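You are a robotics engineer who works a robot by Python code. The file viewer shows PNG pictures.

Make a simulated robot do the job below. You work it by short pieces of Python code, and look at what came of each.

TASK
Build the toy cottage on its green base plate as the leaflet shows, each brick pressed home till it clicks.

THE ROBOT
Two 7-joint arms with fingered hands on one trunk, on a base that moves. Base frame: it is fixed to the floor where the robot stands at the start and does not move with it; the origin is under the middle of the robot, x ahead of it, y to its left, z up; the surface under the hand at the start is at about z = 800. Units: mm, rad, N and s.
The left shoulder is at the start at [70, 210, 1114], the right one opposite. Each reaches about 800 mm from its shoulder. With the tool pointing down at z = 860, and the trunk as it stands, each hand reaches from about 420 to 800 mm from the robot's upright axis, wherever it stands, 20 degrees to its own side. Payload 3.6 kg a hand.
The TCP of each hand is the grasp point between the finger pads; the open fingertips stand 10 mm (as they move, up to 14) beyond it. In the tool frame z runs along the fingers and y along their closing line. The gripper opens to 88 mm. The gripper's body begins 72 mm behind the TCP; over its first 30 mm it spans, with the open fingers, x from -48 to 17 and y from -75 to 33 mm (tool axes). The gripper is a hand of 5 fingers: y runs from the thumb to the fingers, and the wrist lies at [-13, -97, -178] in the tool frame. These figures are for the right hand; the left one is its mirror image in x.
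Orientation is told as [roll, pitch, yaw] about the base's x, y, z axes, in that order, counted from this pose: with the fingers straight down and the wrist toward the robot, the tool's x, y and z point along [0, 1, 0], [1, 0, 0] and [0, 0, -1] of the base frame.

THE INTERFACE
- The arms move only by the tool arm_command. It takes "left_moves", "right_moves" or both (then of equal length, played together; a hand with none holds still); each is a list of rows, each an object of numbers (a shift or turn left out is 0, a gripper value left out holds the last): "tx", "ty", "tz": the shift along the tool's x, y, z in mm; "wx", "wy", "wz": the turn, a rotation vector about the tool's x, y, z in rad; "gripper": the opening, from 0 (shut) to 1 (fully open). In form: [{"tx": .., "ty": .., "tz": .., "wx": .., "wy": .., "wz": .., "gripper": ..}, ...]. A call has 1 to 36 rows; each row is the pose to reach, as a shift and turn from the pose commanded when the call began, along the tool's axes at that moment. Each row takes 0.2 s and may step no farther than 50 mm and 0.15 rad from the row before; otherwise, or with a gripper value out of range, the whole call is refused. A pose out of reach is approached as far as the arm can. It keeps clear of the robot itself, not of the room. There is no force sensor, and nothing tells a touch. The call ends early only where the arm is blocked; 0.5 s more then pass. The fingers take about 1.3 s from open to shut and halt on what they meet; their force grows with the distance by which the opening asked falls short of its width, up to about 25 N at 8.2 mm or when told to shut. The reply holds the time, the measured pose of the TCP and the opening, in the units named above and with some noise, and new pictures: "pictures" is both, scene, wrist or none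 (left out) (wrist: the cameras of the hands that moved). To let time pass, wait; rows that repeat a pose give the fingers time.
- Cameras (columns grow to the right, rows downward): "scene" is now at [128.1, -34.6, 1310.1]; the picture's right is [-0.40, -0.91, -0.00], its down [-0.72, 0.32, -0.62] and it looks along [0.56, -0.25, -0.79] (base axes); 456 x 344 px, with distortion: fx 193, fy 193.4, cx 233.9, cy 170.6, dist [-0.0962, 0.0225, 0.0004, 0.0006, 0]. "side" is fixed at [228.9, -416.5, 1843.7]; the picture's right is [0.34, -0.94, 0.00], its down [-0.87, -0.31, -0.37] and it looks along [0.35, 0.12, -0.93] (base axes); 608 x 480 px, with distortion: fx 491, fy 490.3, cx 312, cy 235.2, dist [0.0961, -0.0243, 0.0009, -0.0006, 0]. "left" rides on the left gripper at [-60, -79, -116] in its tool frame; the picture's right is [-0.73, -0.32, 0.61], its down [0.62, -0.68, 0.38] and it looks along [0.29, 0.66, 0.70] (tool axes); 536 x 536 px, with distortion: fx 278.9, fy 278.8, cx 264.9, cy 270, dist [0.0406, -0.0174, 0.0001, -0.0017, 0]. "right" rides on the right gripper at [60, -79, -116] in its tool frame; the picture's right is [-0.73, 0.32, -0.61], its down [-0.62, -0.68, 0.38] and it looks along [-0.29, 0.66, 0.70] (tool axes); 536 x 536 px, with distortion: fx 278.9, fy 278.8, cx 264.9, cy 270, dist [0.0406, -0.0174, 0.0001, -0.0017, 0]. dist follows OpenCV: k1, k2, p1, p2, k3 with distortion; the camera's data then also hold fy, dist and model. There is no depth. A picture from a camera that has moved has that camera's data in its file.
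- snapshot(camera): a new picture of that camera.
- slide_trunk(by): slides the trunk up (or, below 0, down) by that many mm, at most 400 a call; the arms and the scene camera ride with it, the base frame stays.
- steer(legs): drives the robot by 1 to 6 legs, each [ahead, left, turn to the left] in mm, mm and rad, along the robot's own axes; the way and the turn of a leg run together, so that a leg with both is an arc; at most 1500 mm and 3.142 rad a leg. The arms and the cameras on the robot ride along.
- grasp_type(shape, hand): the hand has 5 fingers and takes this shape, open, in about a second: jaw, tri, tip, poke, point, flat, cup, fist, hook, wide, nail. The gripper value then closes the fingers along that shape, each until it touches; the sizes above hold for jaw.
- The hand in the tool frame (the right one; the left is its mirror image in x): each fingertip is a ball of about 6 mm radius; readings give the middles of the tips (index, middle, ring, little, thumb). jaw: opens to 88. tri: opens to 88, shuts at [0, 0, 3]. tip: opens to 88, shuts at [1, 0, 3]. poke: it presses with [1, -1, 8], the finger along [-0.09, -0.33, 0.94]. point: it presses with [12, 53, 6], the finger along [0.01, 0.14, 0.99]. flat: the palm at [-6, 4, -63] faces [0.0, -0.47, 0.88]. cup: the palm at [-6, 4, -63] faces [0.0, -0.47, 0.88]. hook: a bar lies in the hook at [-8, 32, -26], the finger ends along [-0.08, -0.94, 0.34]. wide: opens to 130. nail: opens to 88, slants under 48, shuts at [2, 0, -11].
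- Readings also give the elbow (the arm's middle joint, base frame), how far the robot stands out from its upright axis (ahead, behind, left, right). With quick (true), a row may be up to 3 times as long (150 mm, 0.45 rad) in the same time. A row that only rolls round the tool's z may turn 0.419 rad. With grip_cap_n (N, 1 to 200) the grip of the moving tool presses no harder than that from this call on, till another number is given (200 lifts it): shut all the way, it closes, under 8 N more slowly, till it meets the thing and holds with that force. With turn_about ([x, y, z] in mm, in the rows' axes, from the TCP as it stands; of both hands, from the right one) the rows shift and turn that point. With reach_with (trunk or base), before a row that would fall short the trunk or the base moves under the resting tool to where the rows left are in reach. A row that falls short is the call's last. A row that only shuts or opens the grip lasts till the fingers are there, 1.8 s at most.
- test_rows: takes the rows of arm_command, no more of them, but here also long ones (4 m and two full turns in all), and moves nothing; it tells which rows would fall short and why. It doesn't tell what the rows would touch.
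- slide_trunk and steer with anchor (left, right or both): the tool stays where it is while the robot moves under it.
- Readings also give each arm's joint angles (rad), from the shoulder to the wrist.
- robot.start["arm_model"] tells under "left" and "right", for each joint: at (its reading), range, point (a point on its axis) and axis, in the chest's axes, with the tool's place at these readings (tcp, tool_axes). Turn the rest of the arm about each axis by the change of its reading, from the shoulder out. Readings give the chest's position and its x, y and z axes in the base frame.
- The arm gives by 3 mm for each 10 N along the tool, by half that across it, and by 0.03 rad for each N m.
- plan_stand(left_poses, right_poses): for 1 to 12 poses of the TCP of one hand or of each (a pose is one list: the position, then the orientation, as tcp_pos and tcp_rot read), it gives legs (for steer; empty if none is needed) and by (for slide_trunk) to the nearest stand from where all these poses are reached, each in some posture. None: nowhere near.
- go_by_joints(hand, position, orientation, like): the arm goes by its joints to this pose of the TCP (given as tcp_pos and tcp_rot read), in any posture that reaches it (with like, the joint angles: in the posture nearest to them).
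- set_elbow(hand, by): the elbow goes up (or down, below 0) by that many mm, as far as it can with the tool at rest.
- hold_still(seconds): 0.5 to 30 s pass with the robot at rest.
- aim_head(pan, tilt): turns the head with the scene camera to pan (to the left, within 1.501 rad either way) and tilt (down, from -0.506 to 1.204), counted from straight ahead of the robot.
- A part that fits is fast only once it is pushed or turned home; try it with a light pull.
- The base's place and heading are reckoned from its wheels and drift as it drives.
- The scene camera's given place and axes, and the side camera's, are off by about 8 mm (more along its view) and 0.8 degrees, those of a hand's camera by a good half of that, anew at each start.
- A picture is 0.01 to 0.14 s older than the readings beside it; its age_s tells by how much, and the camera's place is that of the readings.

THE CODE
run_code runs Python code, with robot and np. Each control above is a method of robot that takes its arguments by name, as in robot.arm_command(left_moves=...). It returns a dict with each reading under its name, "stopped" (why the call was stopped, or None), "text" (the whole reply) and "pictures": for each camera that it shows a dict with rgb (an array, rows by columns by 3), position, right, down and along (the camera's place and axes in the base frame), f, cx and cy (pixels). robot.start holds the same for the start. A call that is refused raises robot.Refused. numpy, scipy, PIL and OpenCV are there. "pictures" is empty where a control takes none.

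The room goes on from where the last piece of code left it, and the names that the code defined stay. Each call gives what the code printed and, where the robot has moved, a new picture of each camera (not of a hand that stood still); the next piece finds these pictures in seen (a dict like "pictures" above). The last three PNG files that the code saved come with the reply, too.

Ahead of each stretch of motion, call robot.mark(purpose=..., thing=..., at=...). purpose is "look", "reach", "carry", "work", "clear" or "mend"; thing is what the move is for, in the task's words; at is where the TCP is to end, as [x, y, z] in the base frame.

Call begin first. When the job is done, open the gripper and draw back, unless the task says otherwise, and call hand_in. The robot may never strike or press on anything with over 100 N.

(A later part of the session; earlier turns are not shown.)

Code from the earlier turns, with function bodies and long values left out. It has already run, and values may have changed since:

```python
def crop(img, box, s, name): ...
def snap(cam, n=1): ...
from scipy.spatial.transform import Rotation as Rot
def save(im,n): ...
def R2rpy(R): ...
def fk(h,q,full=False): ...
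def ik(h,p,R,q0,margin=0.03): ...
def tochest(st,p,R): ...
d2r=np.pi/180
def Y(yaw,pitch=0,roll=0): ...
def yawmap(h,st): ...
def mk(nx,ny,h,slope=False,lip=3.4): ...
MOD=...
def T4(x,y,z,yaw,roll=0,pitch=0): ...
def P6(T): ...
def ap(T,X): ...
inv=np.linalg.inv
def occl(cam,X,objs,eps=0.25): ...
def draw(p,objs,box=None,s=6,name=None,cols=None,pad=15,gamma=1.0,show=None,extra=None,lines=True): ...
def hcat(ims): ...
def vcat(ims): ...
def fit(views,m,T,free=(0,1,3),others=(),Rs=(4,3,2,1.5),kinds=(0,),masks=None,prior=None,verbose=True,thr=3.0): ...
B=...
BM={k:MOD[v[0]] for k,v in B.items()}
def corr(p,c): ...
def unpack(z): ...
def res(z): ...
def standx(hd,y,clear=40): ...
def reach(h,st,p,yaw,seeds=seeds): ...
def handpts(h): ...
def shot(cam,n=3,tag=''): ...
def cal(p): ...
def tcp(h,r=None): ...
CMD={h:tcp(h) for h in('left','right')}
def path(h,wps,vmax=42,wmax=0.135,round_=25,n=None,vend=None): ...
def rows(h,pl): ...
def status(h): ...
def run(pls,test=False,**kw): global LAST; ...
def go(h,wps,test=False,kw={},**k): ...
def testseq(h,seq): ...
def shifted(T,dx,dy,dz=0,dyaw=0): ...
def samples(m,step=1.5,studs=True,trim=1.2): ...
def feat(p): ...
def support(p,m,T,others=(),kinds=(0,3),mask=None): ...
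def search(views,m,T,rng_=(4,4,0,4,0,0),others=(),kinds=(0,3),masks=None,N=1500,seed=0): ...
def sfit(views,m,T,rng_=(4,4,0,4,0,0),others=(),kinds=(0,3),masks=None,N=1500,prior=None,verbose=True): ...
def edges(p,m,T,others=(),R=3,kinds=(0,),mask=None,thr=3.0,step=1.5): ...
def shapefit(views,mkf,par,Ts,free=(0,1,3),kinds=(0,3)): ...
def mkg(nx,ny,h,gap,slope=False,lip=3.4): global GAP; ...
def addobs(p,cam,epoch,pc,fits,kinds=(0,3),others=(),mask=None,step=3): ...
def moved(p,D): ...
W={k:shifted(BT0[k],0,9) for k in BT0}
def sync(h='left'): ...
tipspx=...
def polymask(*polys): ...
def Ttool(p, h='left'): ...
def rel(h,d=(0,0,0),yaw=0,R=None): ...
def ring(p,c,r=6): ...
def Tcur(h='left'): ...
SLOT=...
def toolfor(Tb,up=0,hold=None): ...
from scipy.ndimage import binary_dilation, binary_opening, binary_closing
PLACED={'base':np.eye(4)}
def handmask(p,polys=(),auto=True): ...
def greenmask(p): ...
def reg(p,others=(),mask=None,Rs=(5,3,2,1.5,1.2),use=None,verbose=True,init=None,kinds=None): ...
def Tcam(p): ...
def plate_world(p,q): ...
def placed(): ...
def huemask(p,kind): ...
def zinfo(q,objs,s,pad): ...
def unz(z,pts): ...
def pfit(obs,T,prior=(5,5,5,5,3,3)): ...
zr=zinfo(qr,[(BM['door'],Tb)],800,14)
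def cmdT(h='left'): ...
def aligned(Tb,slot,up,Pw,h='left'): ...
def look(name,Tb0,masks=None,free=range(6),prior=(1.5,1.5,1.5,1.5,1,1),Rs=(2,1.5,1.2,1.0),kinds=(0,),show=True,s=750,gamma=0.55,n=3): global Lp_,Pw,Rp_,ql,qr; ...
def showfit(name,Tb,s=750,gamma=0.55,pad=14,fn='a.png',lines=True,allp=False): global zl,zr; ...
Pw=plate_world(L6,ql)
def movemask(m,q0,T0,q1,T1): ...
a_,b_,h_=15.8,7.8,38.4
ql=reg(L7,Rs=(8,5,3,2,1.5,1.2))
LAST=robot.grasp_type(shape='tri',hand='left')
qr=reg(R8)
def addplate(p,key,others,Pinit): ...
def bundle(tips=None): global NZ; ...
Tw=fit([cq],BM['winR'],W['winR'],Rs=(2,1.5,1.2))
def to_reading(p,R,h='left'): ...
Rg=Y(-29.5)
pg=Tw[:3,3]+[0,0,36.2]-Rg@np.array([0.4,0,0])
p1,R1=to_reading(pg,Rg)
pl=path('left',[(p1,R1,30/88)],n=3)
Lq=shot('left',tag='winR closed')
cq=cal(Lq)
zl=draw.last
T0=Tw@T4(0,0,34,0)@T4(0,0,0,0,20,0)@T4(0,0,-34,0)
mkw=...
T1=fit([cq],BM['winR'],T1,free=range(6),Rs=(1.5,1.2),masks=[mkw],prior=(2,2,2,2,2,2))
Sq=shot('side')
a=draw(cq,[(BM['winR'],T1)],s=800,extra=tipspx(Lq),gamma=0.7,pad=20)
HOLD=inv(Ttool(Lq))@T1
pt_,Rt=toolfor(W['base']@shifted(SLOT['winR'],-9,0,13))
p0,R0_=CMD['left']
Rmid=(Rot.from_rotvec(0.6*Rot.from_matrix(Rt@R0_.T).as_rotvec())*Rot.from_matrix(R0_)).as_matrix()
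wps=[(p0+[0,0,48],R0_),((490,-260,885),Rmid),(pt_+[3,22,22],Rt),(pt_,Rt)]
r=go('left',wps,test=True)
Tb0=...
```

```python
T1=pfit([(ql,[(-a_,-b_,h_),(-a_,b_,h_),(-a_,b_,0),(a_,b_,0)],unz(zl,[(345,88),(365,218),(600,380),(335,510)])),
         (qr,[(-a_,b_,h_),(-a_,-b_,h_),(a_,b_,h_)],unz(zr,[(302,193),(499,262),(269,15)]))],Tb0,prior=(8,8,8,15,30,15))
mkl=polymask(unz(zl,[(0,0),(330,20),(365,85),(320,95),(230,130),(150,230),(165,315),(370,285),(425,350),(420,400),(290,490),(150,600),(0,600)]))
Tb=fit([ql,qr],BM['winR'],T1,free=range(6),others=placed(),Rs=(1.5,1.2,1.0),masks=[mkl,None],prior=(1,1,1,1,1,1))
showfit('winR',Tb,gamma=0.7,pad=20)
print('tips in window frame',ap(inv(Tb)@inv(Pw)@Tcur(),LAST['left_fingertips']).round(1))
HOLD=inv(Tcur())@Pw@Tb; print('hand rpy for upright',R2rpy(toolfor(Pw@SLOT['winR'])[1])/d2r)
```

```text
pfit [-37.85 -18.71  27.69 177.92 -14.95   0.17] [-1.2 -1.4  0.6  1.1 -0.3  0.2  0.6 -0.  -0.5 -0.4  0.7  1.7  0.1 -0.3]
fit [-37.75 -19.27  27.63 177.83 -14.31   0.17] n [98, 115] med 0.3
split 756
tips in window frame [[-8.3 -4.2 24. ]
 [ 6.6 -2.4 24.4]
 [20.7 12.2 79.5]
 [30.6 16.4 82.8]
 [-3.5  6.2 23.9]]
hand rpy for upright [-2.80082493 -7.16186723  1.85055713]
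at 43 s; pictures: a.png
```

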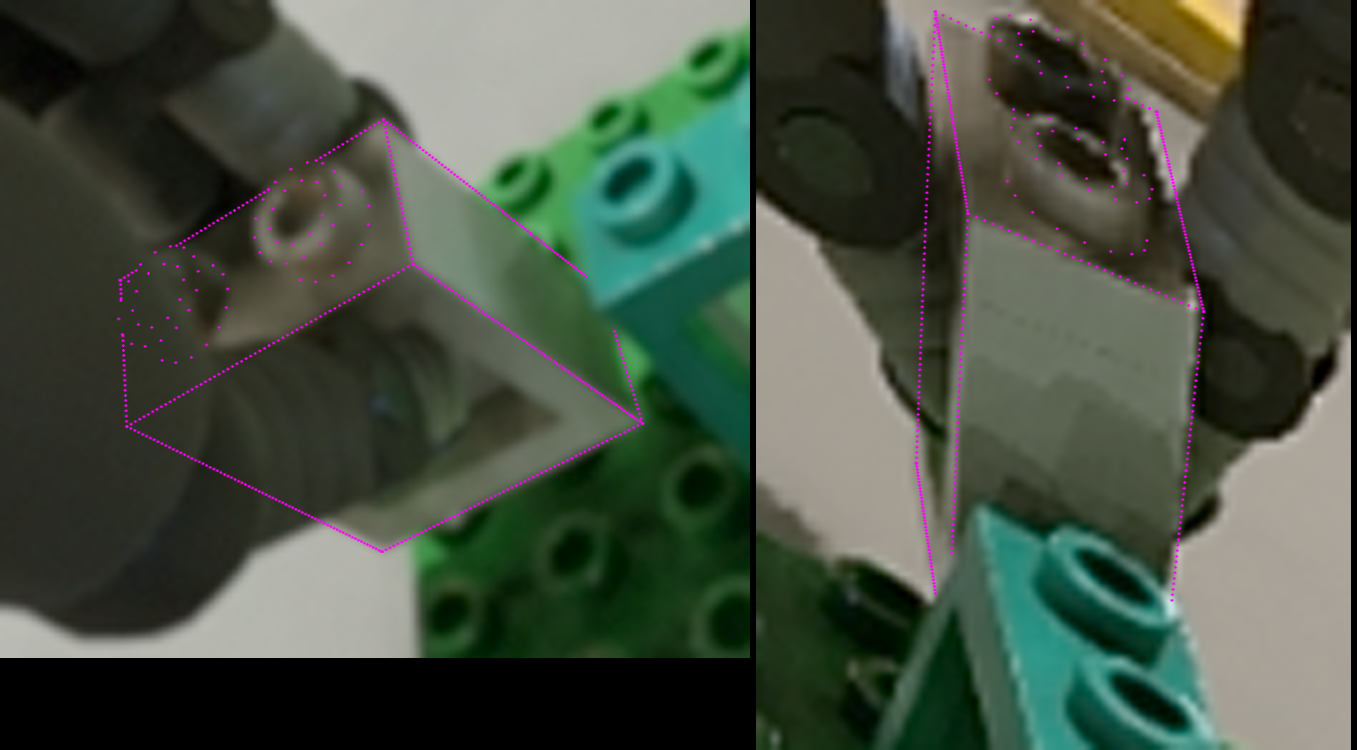

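```python
def predict(Tb_old,Pw_old,cmd_old,h='left'):
    return inv(Pw_old)@cmdT(h)@inv(cmd_old)@Pw_old@Tb_old
c0=cmdT(); P0_=Pw.copy(); Tb_=Tb.copy()
p1,R1=aligned(Tb,shifted(SLOT['winR'],-2.5,0),8,Pw)
r=go('left',[(p1,R1)],n=3,test=True)
if 'every row' in r['text']:
    go('left',[(p1,R1)],n=3); print(LAST['left_fingertips'])
    Tb0=predict(Tb_,P0_,c0); look('winR',Tb0); print(P6(Tb0).round(1),P6(inv(Pw)@Tcur()@HOLD).round(1))
    Tb=sfit([ql,qr],BM['winR'],Tb0,(2.5,2.5,2.5,2,2,2),others=placed(),kinds=(0,),masks=[mkl,None],prior=(1,1,1,1,1,1),N=3000)
    showfit('winR',Tb,gamma=0.7,pad=20)
```

```text
3 rows: every row is in reach
left fingertips at the last pose, as now bent (base frame): [[442.0, -399.0, 834.0], [442.0, -384.0, 835.0], [428.0, -368.0, 890.0], [426.0, -358.0, 893.0], [432.0, -393.0, 835.0]]
left at [ 438.  -392.   836.4] rpy [-2.75 -6.99  1.72] err [-2.2 -0.6  0.4] [-0.11  0.28 -0.12] open 3.8 q [-0.14 -0.1  -0.42  1.85 -0.85 -1.42  1.19] chest z 1278.7 t 44.0
[[-7.2, 2.5, 2.7], [7.8, 3.9, 1.0], [21.0, -2.7, -55.4], [31.2, -5.1, -59.5], [-1.1, -7.1, 1.2]]
reg left [ 1.33  1.18  0.18 -0.4   0.03  0.01] n 489 med 0.27
reg right [ 1.5  -0.46 -0.81  0.09  0.06 -0.02] n 1727 med 0.2
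plate [ 458.37 -428.12  797.02  -95.7    -0.33    0.04] [ 458.36 -428.39  794.74  -95.88    0.1     0.04]
[-34.5 -24.   14.4 180.    0.    0. ] [-35.3 -24.5  13.2 179.7  -0.1   0.1]
fit [ -36.51  -23.94   12.64 -179.59   -0.48    0.74] n [84, 113] med 0.25
split 756
at 44 s; pictures: scene, left, side, a.png
```

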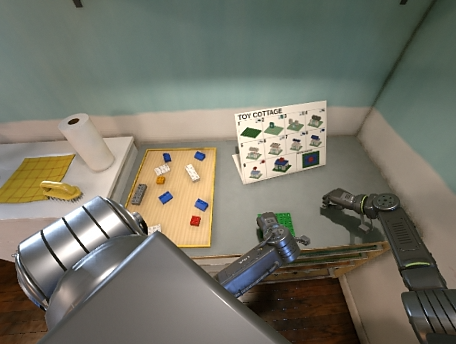

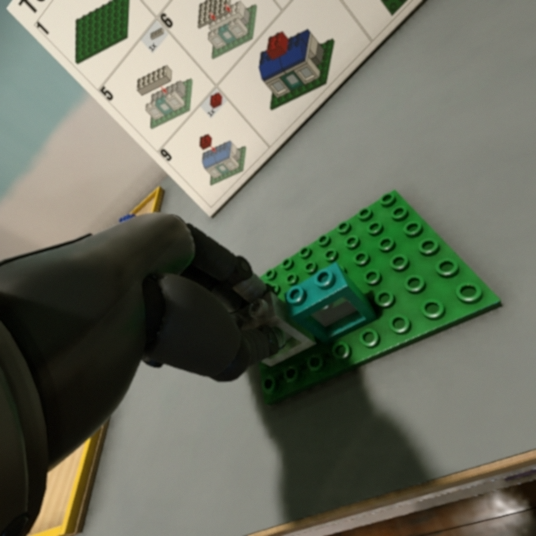

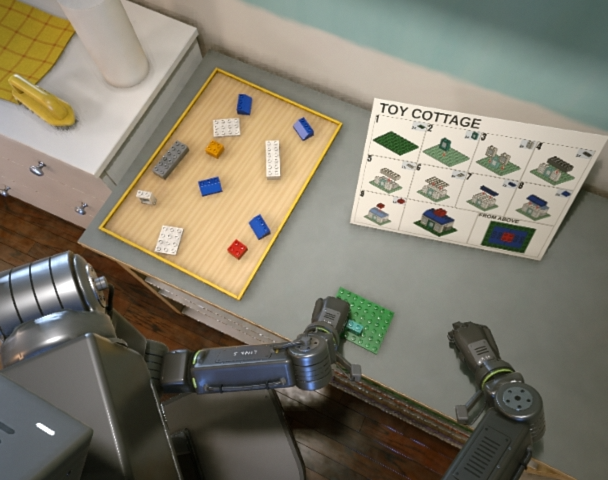

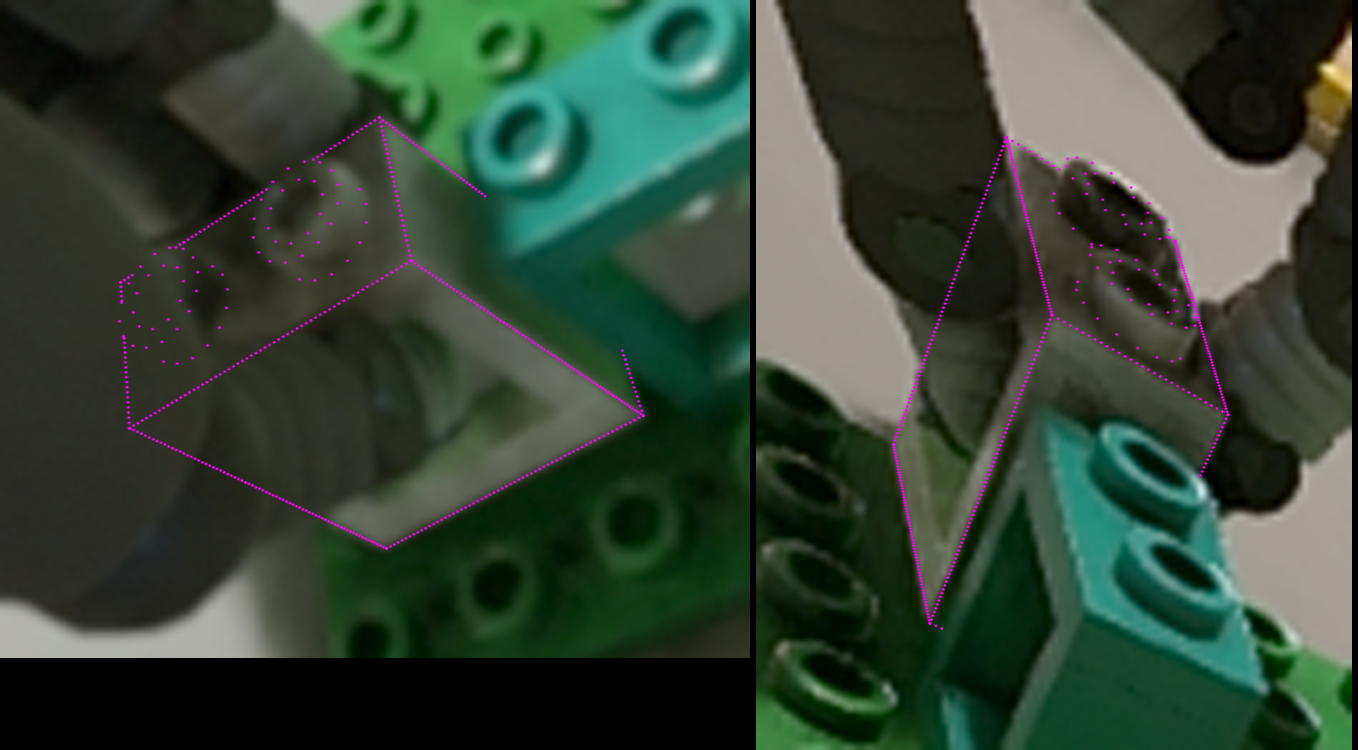

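```python
oth=[(BM['winR'],Tb)]
ql=reg(Lp_,oth,init=ql,Rs=(3,2,1.5,1.2,1.2)); Pw=plate_world(Lp_,ql); print(P6(Pw).round(2))
Tb=fit([ql,qr],BM['winR'],Tb,free=range(6),others=placed(),Rs=(1.5,1.2,1.0),masks=[mkl,None],prior=(1,1,1,1,1,1))
print(P6(inv(Pw)@Tcur()@HOLD).round(1))
draw(ql,placed()+oth,s=1300,name='a.png',gamma=0.7,pad=8);
```

```text
reg left [ 1.72 -1.26 -0.71  0.17  0.18 -0.04] n 668 med 0.22
[ 458.63 -426.68  796.97  -95.87   -0.27   -0.14]
fit [ -34.62  -24.39   13.54 -179.73   -0.6     0.63] n [80, 113] med 0.19
[-33.7 -24.7  13.4 179.8   0.   -0.1]
at 44 s; pictures: a.png
```

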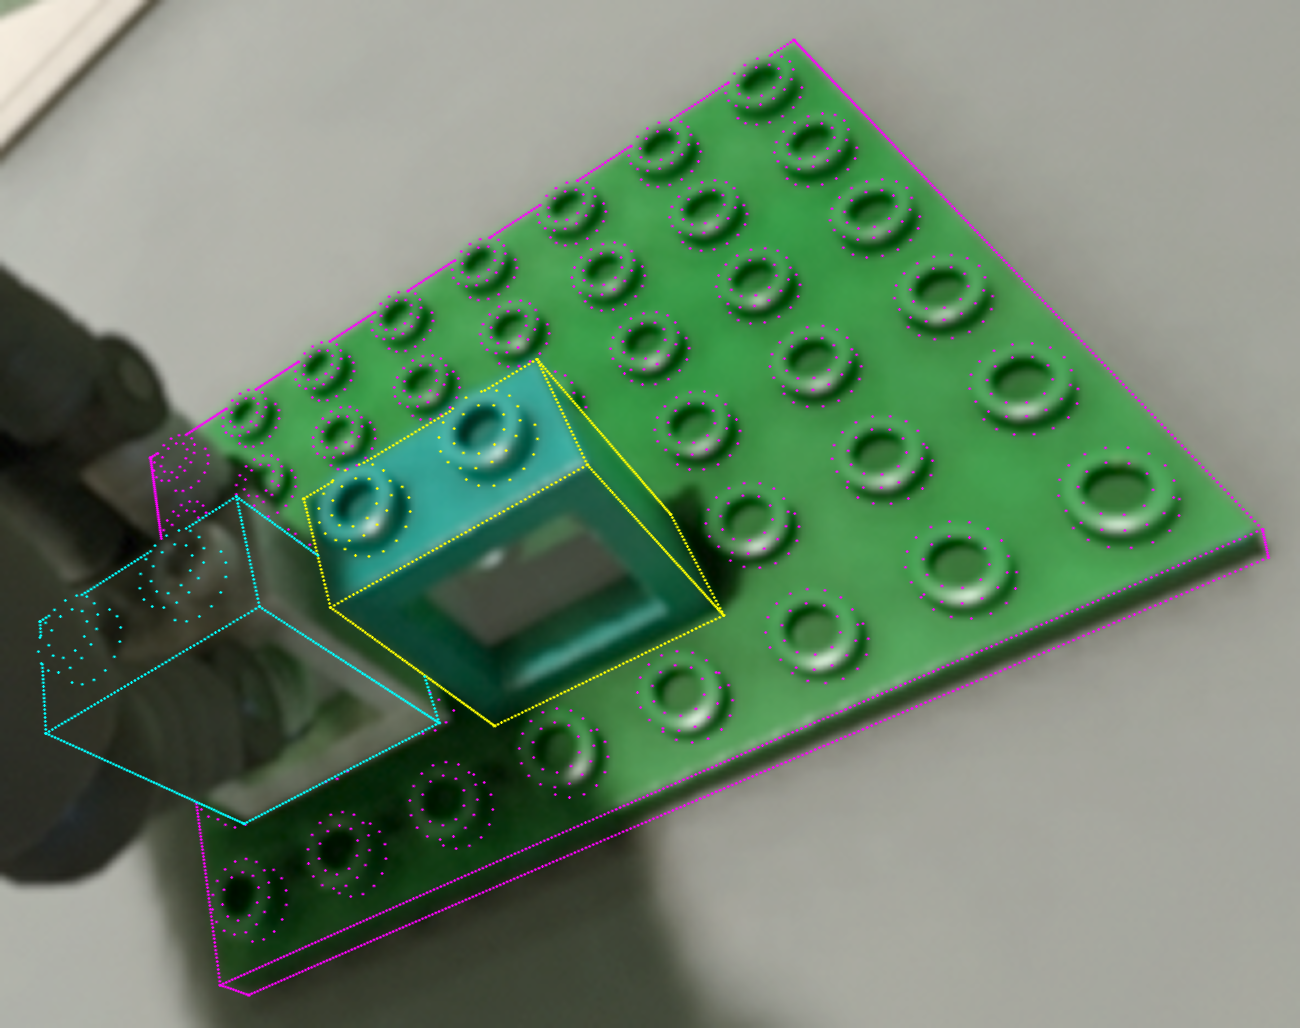

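```python
for k,a in {'win':(2,1,38.4,0.3),'b26':(6,2,19.2,0.25),'pl':(3,4,6.4,0.2),'sl':(3,2,19.2,0.25,True,6.4),'b22':(2,2,19.2,0.25)}.items(): MOD[k]=mkg(*a)
for k in B: BM[k]=MOD[B[k][0]]
_reg=reg
def reg(p,others=(),mask=None,verbose=True,init=None,rg=(5,5,3,1.0,0,0),**kw):
    pc=init if init is not None else moved(cal(p),inv(W['base']))
    gm=~binary_dilation(greenmask(p),iterations=3)
    allo=placed()+list(others)
    T=search([pc],BM['base'],np.eye(4),rg,others=allo[1:],kinds=(0,3),masks=[gm if mask is None else gm|mask],N=2500)
    q=moved(pc,inv(T))
    q=_reg(p,others,mask,Rs=(2.5,2,1.5,1.2),init=q,verbose=False,**kw)
    return _reg(p,others,mask,Rs=(1.5,1.2),init=q,verbose=verbose,**kw)
def press(name,Tb,over=4.5,first=4.8,g=0.0,dx=0,dy=0,**kw):
    sl=shifted(SLOT[name],dx,dy); pl=[]
    for up in (first+0.8,first,1.5,-over/2,-over,-over):
        p,R=aligned(Tb,sl,up,Pw); pl.append((p,R,g))
    return run({'left':pl},**kw)
robot.mark(purpose='work',thing='press the left window home',at=[440,-393,828])
press('winR',Tb,over=4.5,dx=-0.2); print(LAST['left_fingertips'])
look('winR',SLOT['winR'])
Tb=sfit([ql,qr],BM['winR'],shifted(SLOT['winR'],0,0,1.5),(1.5,1.5,3,2,2,2),others=placed(),kinds=(0,),masks=[mkl,None],prior=(1,1,1,1,1,1),N=3000)
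showfit('winR',Tb,gamma=0.6,pad=20); showfit('winR',Tb,gamma=0.6,pad=20,lines=False,fn='b.png')
```

```text
left at [ 439.2 -396.1  831.1] rpy [-2.29 -6.88  1.15] err [-1.3 -1.9  6.8] [-0.34 -0.12 -0.36] open 3.9 q [-0.12 -0.1  -0.42  1.81 -0.84 -1.41  1.2 ] chest z 1278.3 t 45.4
[[-7.2, 2.5, 2.7], [7.3, 3.9, 1.1], [21.0, -2.7, -55.4], [31.2, -5.1, -59.5], [-0.1, -5.8, 0.7]]
reg left [-0.01  0.02  0.01 -0.01 -0.01  0.  ] n 654 med 0.25
reg right [ 0.01 -0.01 -0.    0.    0.    0.  ] n 1741 med 0.2
plate [ 459.46 -427.42  797.33  -95.81   -0.13    0.34] [ 458.59 -427.37  795.6   -95.93    0.06    0.11]
fit [-32.27 -23.61  10.29 177.44   1.46  -1.12] n [66, 100] med 0.17
split 756
split 756
at 45 s; pictures: scene, left, side, a.png, b.png
```

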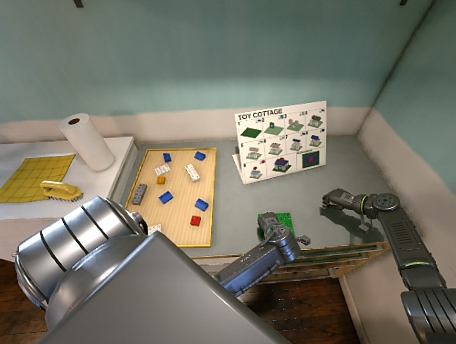

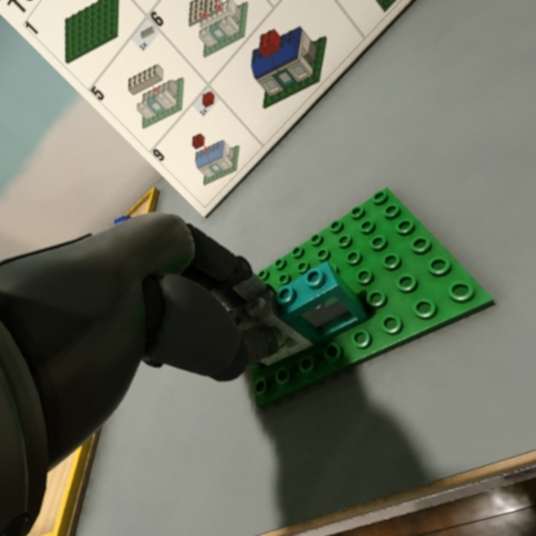

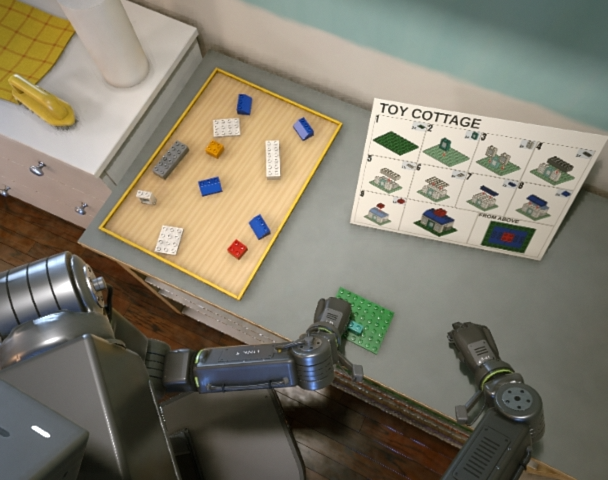

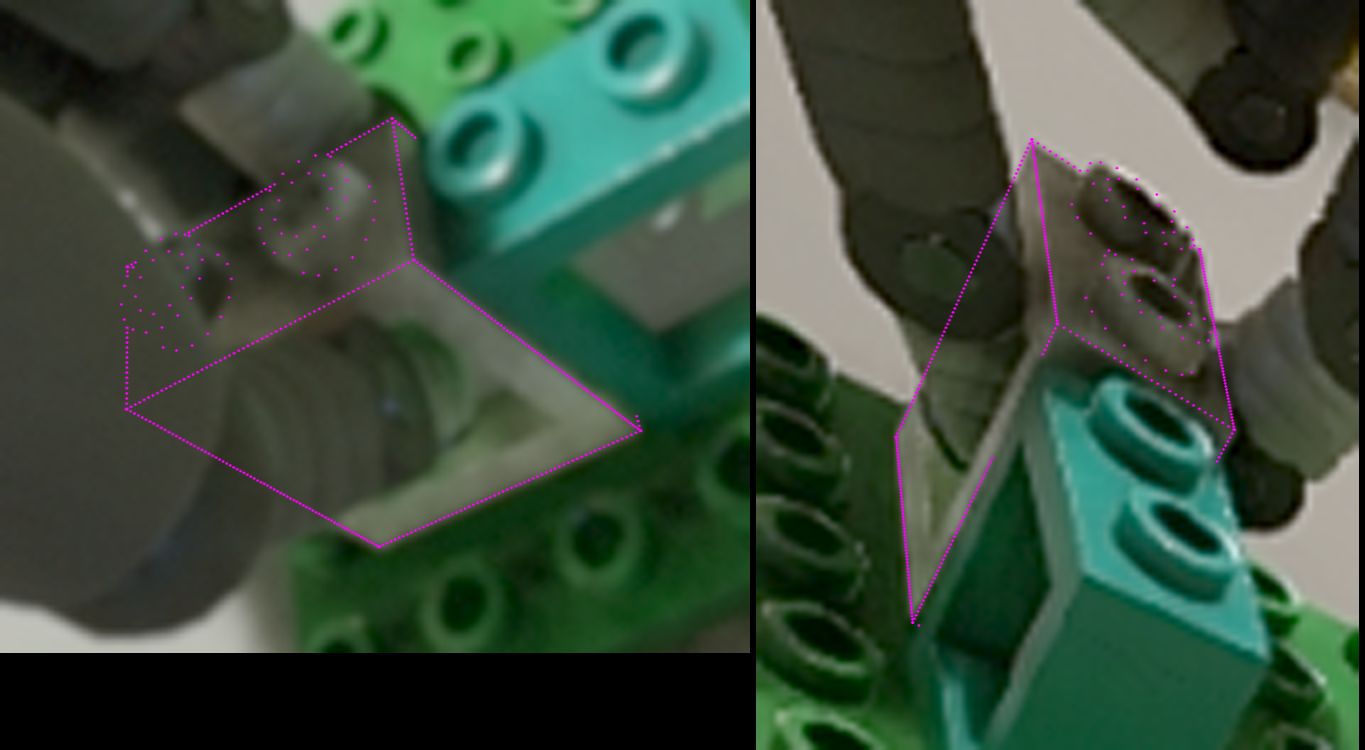

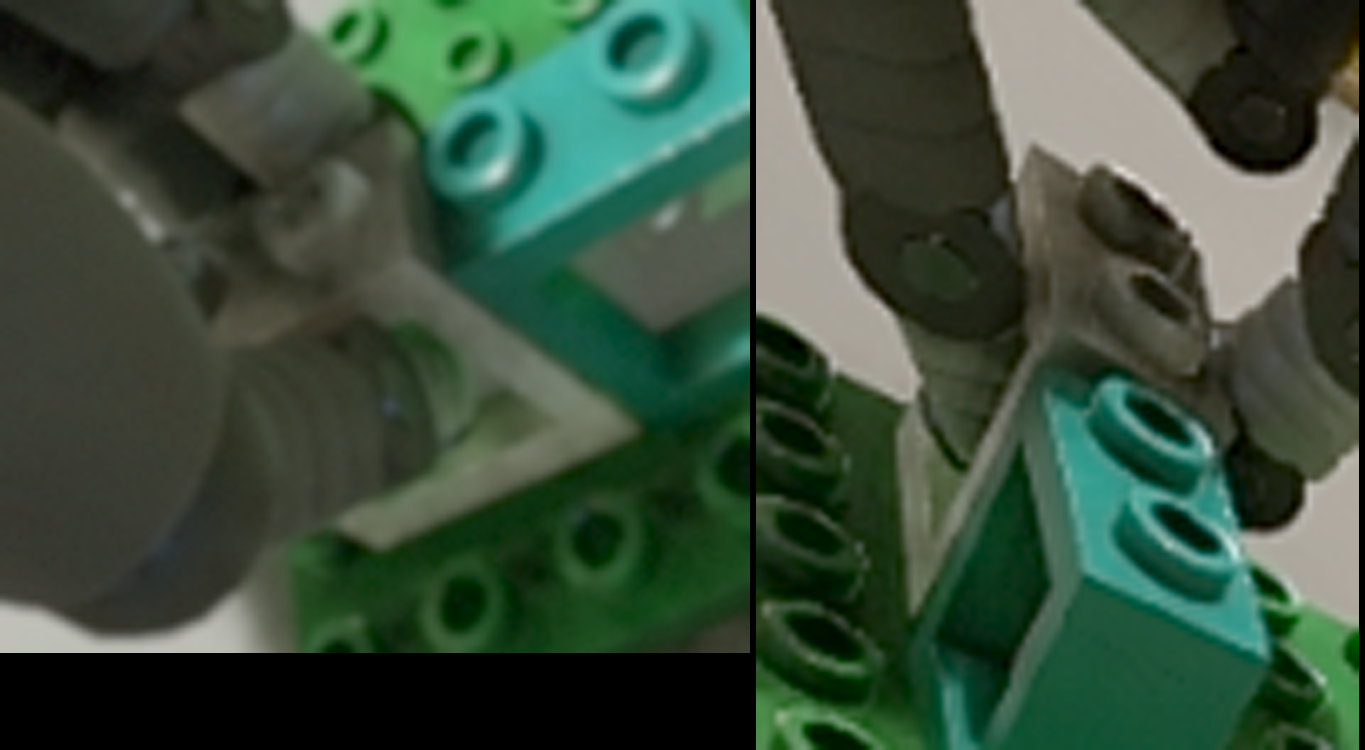

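```python
robot.mark(purpose='mend',thing='left window caught on its studs',at=[440,-395,833])
p0,R0_=CMD['left']
run({'left':[(p0+[0,0,d],R0_,0.0) for d in (4,7.5)]})
look('winR',Tb)
Tb=sfit([ql,qr],BM['winR'],shifted(Tb,0,0,0.5),(1.5,1.5,1.5,2.5,2,2),others=placed(),kinds=(0,),masks=[mkl,None],prior=(1,1,1,1,1,1),N=3000)
showfit('winR',Tb,gamma=0.6,pad=20)
```

```text
left at [ 438.9 -395.1  832.8] rpy [-2.06 -6.53  1.09] err [-1.6 -0.9  1. ] [-0.12  0.23 -0.39] open 3.2 q [-0.12 -0.11 -0.42  1.82 -0.84 -1.42  1.19] chest z 1278.5 t 46.1
reg left [-0.02  0.01  0.01 -0.   -0.01  0.  ] n 642 med 0.29
reg right [ 0.  0. -0. -0. -0.  0.] n 1722 med 0.2
plate [ 458.99 -425.75  797.63  -95.73   -0.05    0.38] [ 458.89 -429.64  794.41  -95.92   -0.01   -0.05]
fit [-32.58 -23.33  10.26 176.71   0.38  -0.75] n [69, 109] med 0.15
split 756
at 46 s; pictures: scene, side, a.png
```

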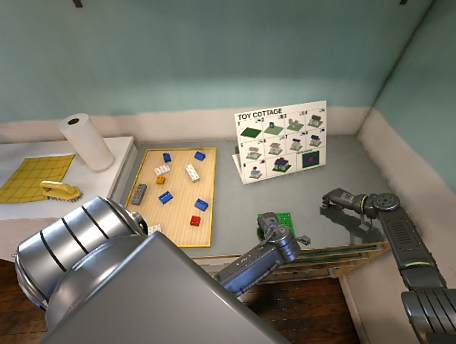

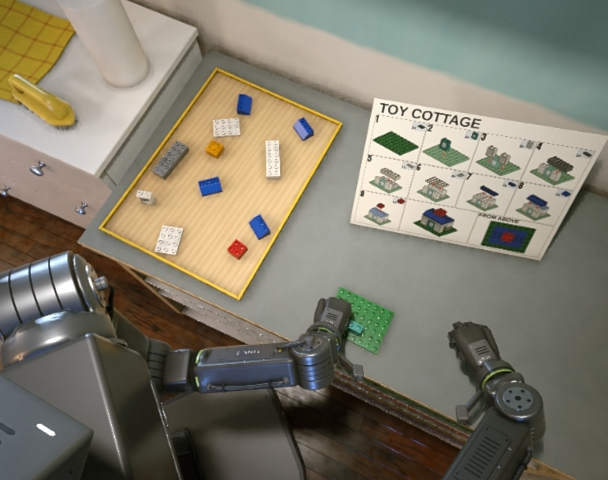

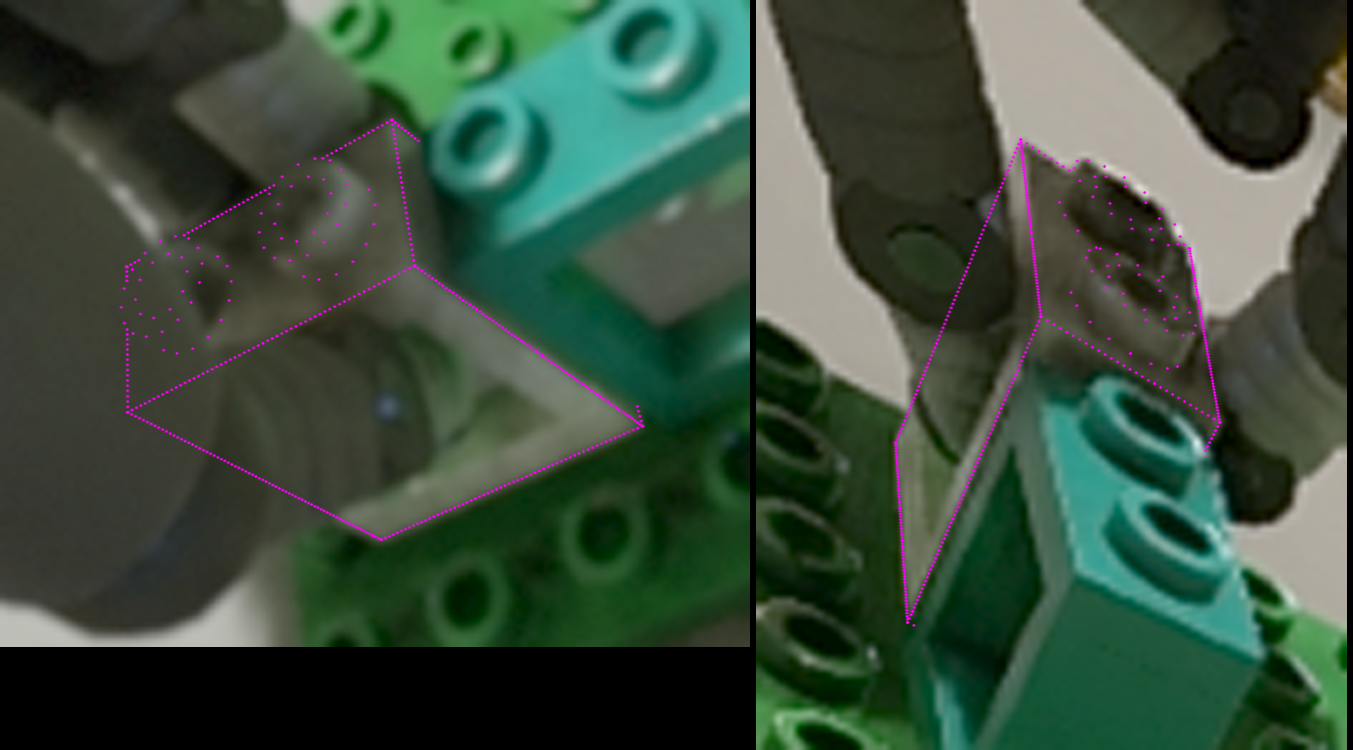

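```python
pl=[]
for up in (5.0,4.6,3,1.5,1.5):
    p,R=aligned(Tb,shifted(SLOT['winR'],-0.1,0),up,Pw); pl.append((p,R,0.0))
run({'left':pl})
look('winR',Tb)
Tb=sfit([ql,qr],BM['winR'],shifted(SLOT['winR'],0,0,2.5),(1.5,1.5,2.5,3,2,2),others=placed(),kinds=(0,),masks=[mkl,None],prior=(1,1,1,1,1,1),N=4000)
showfit('winR',Tb,gamma=0.6,pad=20)
```

```text
left at [ 437.1 -396.   832. ] rpy [-2.69 -6.82  4.7 ] err [-2.7 -1.8  2.5] [ 0.04  0.21 -0.14] open 3.2 q [-0.13 -0.15 -0.39  1.8  -0.89 -1.42  1.22] chest z 1278.0 t 47.1
reg left [-0.01 -0.    0.    0.   -0.    0.  ] n 662 med 0.28
reg right [ 0.04 -0.    0.01 -0.    0.01  0.01] n 1701 med 0.21
plate [ 455.49 -428.6   796.82  -97.95   -0.1     0.38] [ 456.16 -430.9   794.32  -98.15   -0.03   -0.01]
fit [-32.18 -24.02   9.37 178.62   0.37   1.45] n [64, 102] med 0.11
split 756
at 47 s; pictures: scene, left, side, a.png
```

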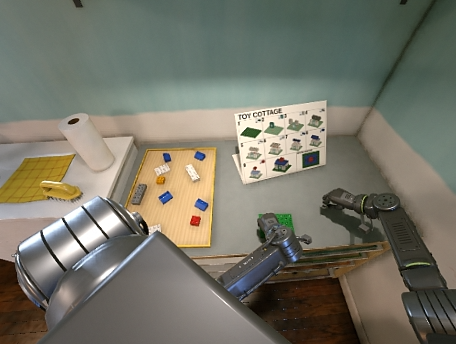

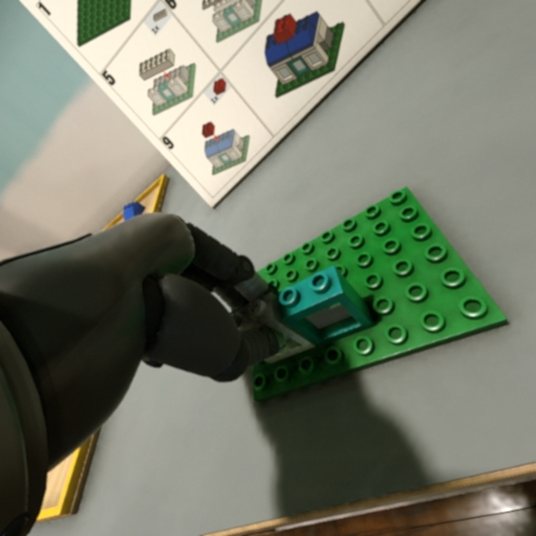

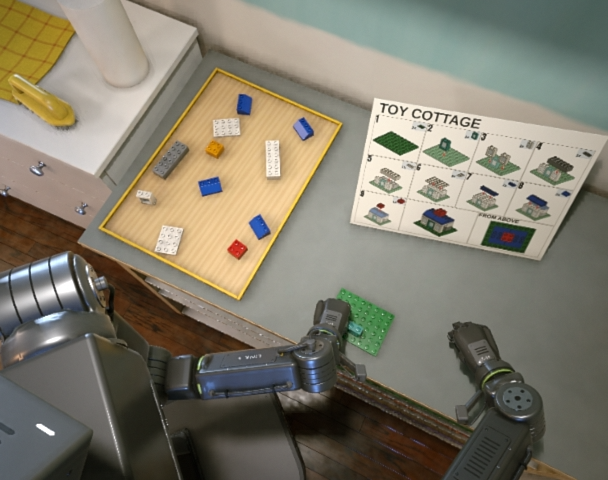

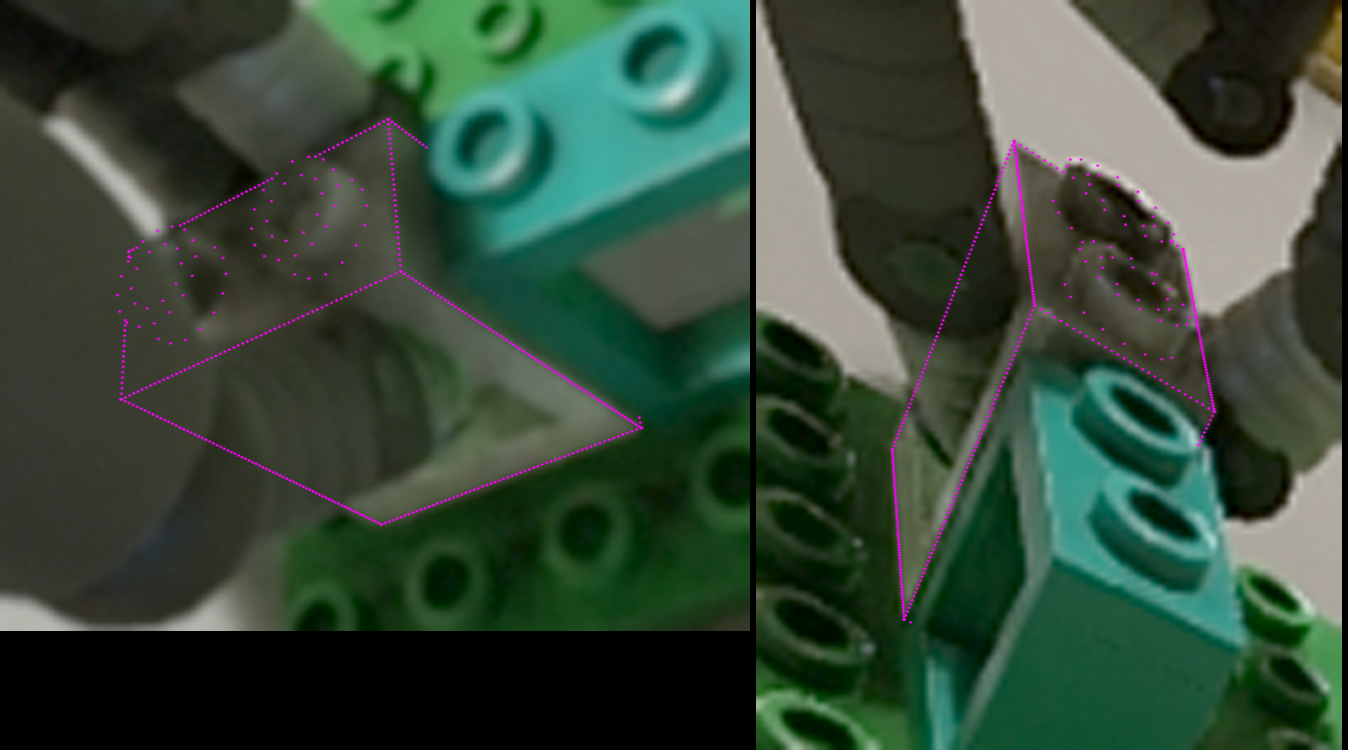

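```python
x=P6(Pw); W['base']=T4(x[0],x[1]-0.5,796.3,x[3])
robot.mark(purpose='work',thing='press the left window home',at=[438,-396,828])
p0,R0_=CMD['left']
run({'left':[(p0-[0,0,d],R0_,0.0) for d in (3,6,6)]})
look('winR',Tb)
Tb=sfit([ql,qr],BM['winR'],shifted(SLOT['winR'],0,0,1.5),(1.2,1.2,2.5,2.5,2,2),others=placed(),kinds=(0,),masks=[mkl,None],prior=(1,1,1,1,1,1),N=4000)
showfit('winR',Tb,gamma=0.6,pad=20); print(LAST['left_fingertips'])
```

```text
left at [ 438.7 -394.2  827. ] rpy [-2.52 -6.99  4.76] err [-1.1 -0.   3.5] [ 0.23  0.05 -0.06] open 3.8 q [-0.12 -0.14 -0.4   1.78 -0.88 -1.42  1.24] chest z 1278.3 t 48.3
reg left [-0.01  0.01  0.01 -0.   -0.01  0.  ] n 670 med 0.28
reg right [ 0.01 -0.   -0.    0.    0.    0.  ] n 1711 med 0.21
plate [ 455.91 -428.54  797.46  -97.99   -0.18    0.26] [ 455.75 -430.88  796.45  -98.17    0.1     0.05]
fit [-32.18 -24.     6.55 178.25   0.63   0.46] n [65, 97] med 0.13
split 756
[[-8.5, 0.5, 2.1], [6.5, 3.8, 1.3], [21.0, -2.7, -55.4], [31.2, -5.1, -59.5], [-1.4, -8.2, 1.1]]
at 48 s; pictures: scene, left, side, a.png
```

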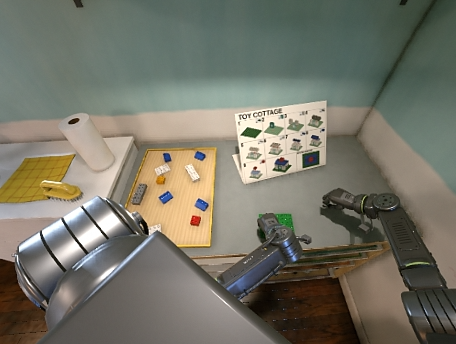

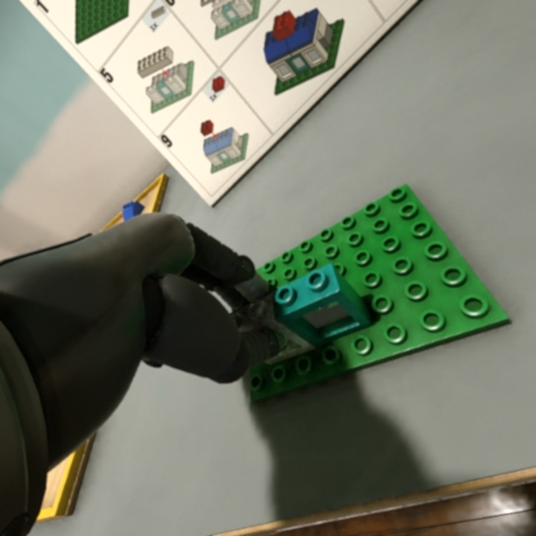

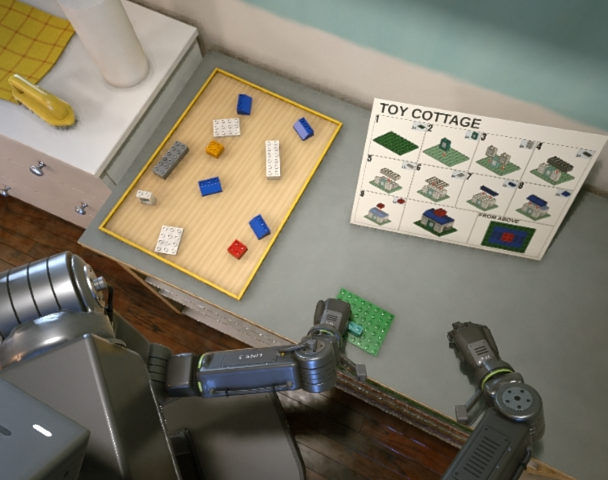

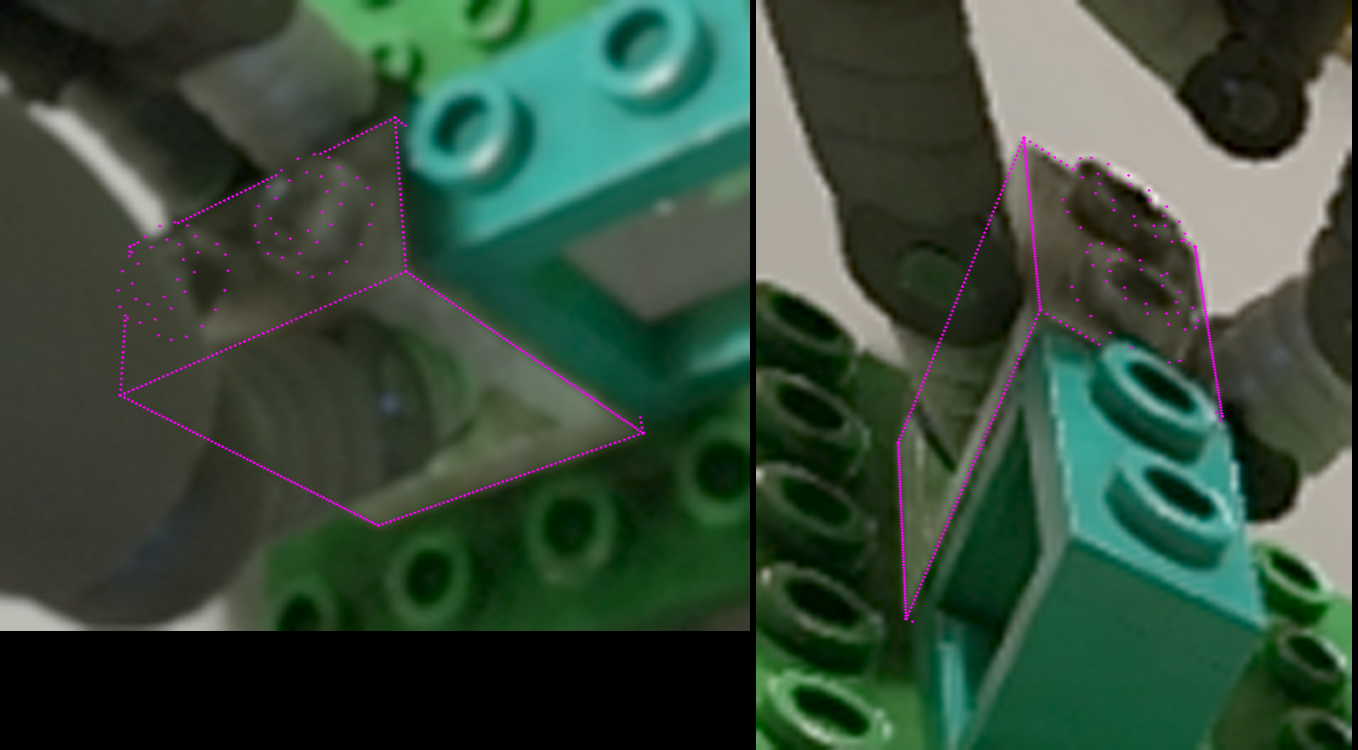

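```python
p0,R0_=CMD['left']
run({'left':[(p0+[0,0,d],R0_,0.0) for d in (-2.5,-2.5,2,6.3,6.3)]})
look('winR',Tb)
Tb=sfit([ql,qr],BM['winR'],shifted(SLOT['winR'],0,0,1),(1.2,1.2,2.0,2.5,2,2),others=placed(),kinds=(0,),masks=[mkl,None],prior=(1,1,1,1,1,1),N=4000)
showfit('winR',Tb,gamma=0.6,pad=20)
```

```text
left at [ 439.1 -394.9  829.4] rpy [-2.81 -6.88  4.76] err [-0.7 -0.7 -0.4] [-0.07  0.14 -0.1 ] open 3.6 q [-0.13 -0.15 -0.39  1.8  -0.89 -1.41  1.23] chest z 1278.1 t 49.7
reg left [ 0.01 -0.   -0.01  0.    0.   -0.  ] n 676 med 0.29
reg right [ 0.05  0.03  0.05 -0.01  0.01  0.  ] n 1698 med 0.21
plate [ 454.89 -430.91  798.95  -99.97   -0.48   -1.03] [ 454.21 -431.23  798.37 -100.04   -0.34   -1.27]
fit [-32.13 -23.96   6.48 179.59   0.     0.54] n [59, 95] med 0.15
split 756
at 50 s; pictures: scene, side, a.png
```

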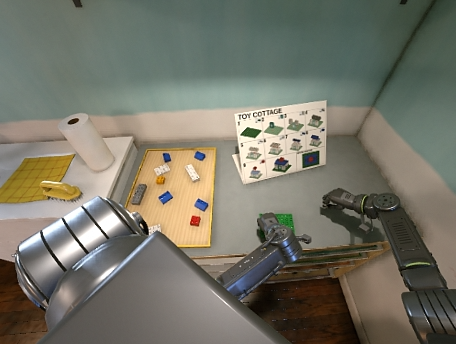

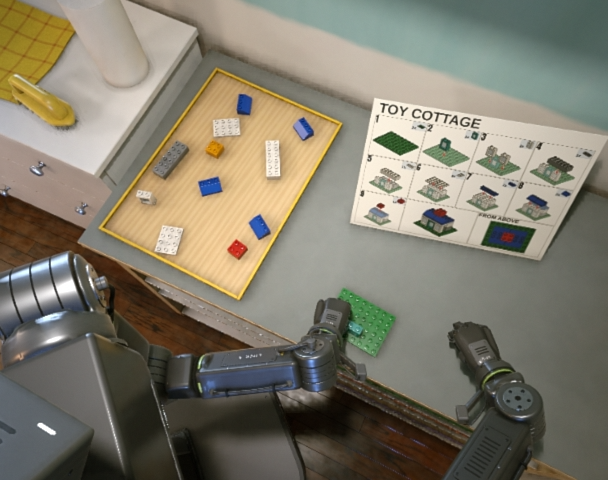

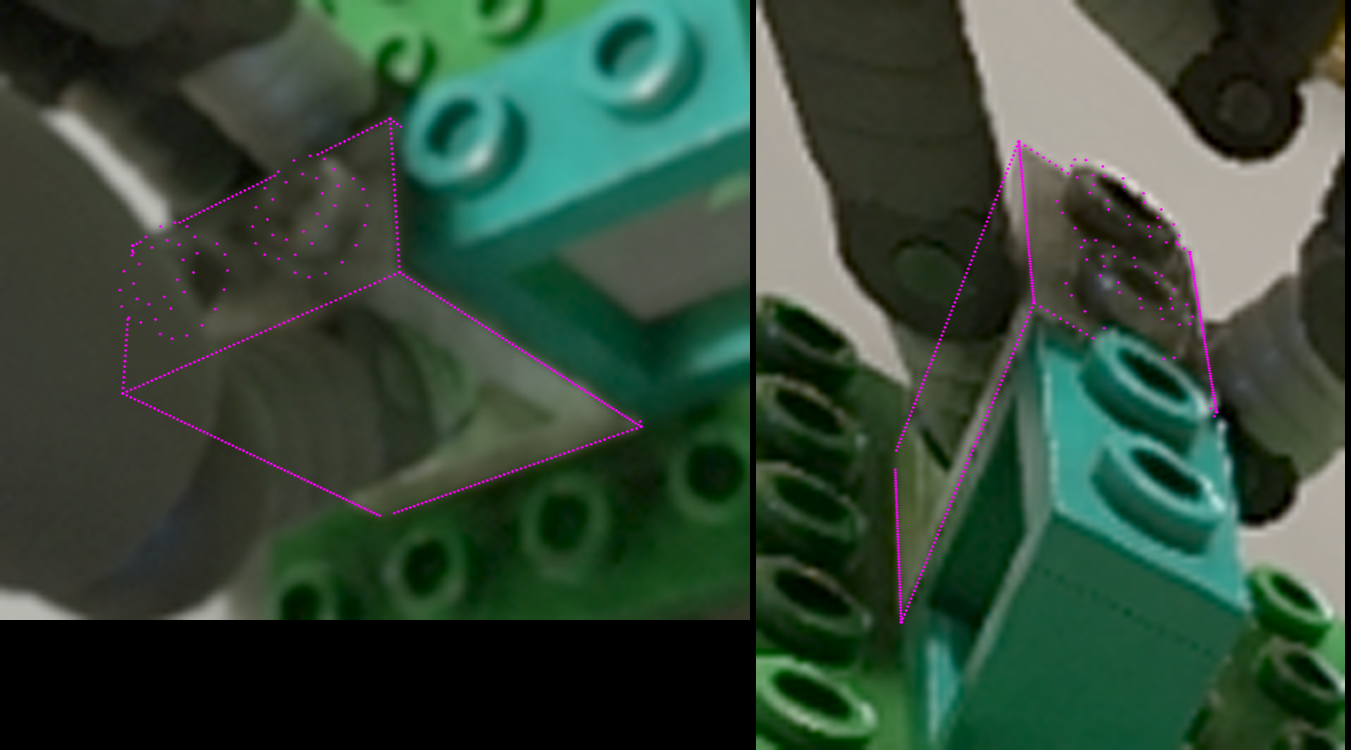

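```python
robot.mark(purpose='clear',thing='left window',at=[440,-392,880])
p0,R0_=CMD['left']; p1=p0-[0,0,2.2]
run({'left':[(p1,R0_,0.0),(p1,R0_,38/88),(p1+[0,0,14],R0_,38/88),(p1+[0,0,38],R0_,38/88),(p1+[0,0,50],R0_,38/88)]})
PLACED['winR']=SLOT['winR']
def checkplate(rg=(6,6,2,3,0,0),fn='a.png',left=True):
    global qr,ql,Rp_,Lp_,Pw
    Rp_=shot('right'); qr=reg(Rp_,rg=rg); Pr=plate_world(Rp_,qr); x=P6(Pr); print('plate (right)',x.round(2))
    W['base']=T4(x[0],x[1]+0.7,796.3,x[3]); ims=[draw(qr,placed(),s=900,gamma=0.6,pad=12,lines=False)]
    if left:
        Lp_=shot('left'); ql=reg(Lp_); Pw=plate_world(Lp_,ql); print('plate (left)',P6(Pw).round(2)); ims.append(draw(ql,placed(),s=800,gamma=0.6,pad=12,lines=False))
    save(hcat(ims),fn)
checkplate()
for k in('door','winR'):
    fit([ql,qr],BM[k],PLACED[k],free=range(6),others=[(BM[j],T) for j,T in PLACED.items() if j!=k],Rs=(1.5,1.2),prior=(1,1,1,1,1,1))
testseq('left',[((560,-260,890),-10),((600,-100,890),0),((551,111,875),11),((551,111,826),11),((551,111,895),11),((590,-180,895),0),((440,-440,885),-8),((426,-462,826),-10)]);
```

```text
left at [ 438.4 -395.3  831.4] rpy [-2.86 -6.76  4.98] err [ -1.4  -1.1 -46.2] [-0.13  0.25  0.12] open 39.4 q [-0.13 -0.15 -0.39  1.81 -0.89 -1.42  1.22] chest z 1278.3 t 51.8
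reg right [-0.23  0.14  0.42 -0.04  0.01 -0.05] n 1072 med 0.26
plate (right) [ 455.7  -436.87  796.14  -96.18    0.13   -0.01]
reg left [-0.01  0.13  0.04 -0.04 -0.    0.02] n 329 med 0.33
plate (left) [ 455.55 -435.15  797.84  -96.14   -0.55   -0.09]
fit [ -1.22 -23.08   5.52  -0.44   0.71   2.09] n [67, 62] med 0.27
fit [-33.17 -23.63   5.97 180.43   0.73  -0.09] n [47, 31] med 0.2
left hand would fall short: row 7 (row 7: the arm would meet the robot's body; short by 32.0 mm and 0.017 rad; another posture of the arm reaches the last pose; with reach_with the robot looks for a place from which the rows are in reach)
at 52 s; pictures: scene, left, side, a.png
```

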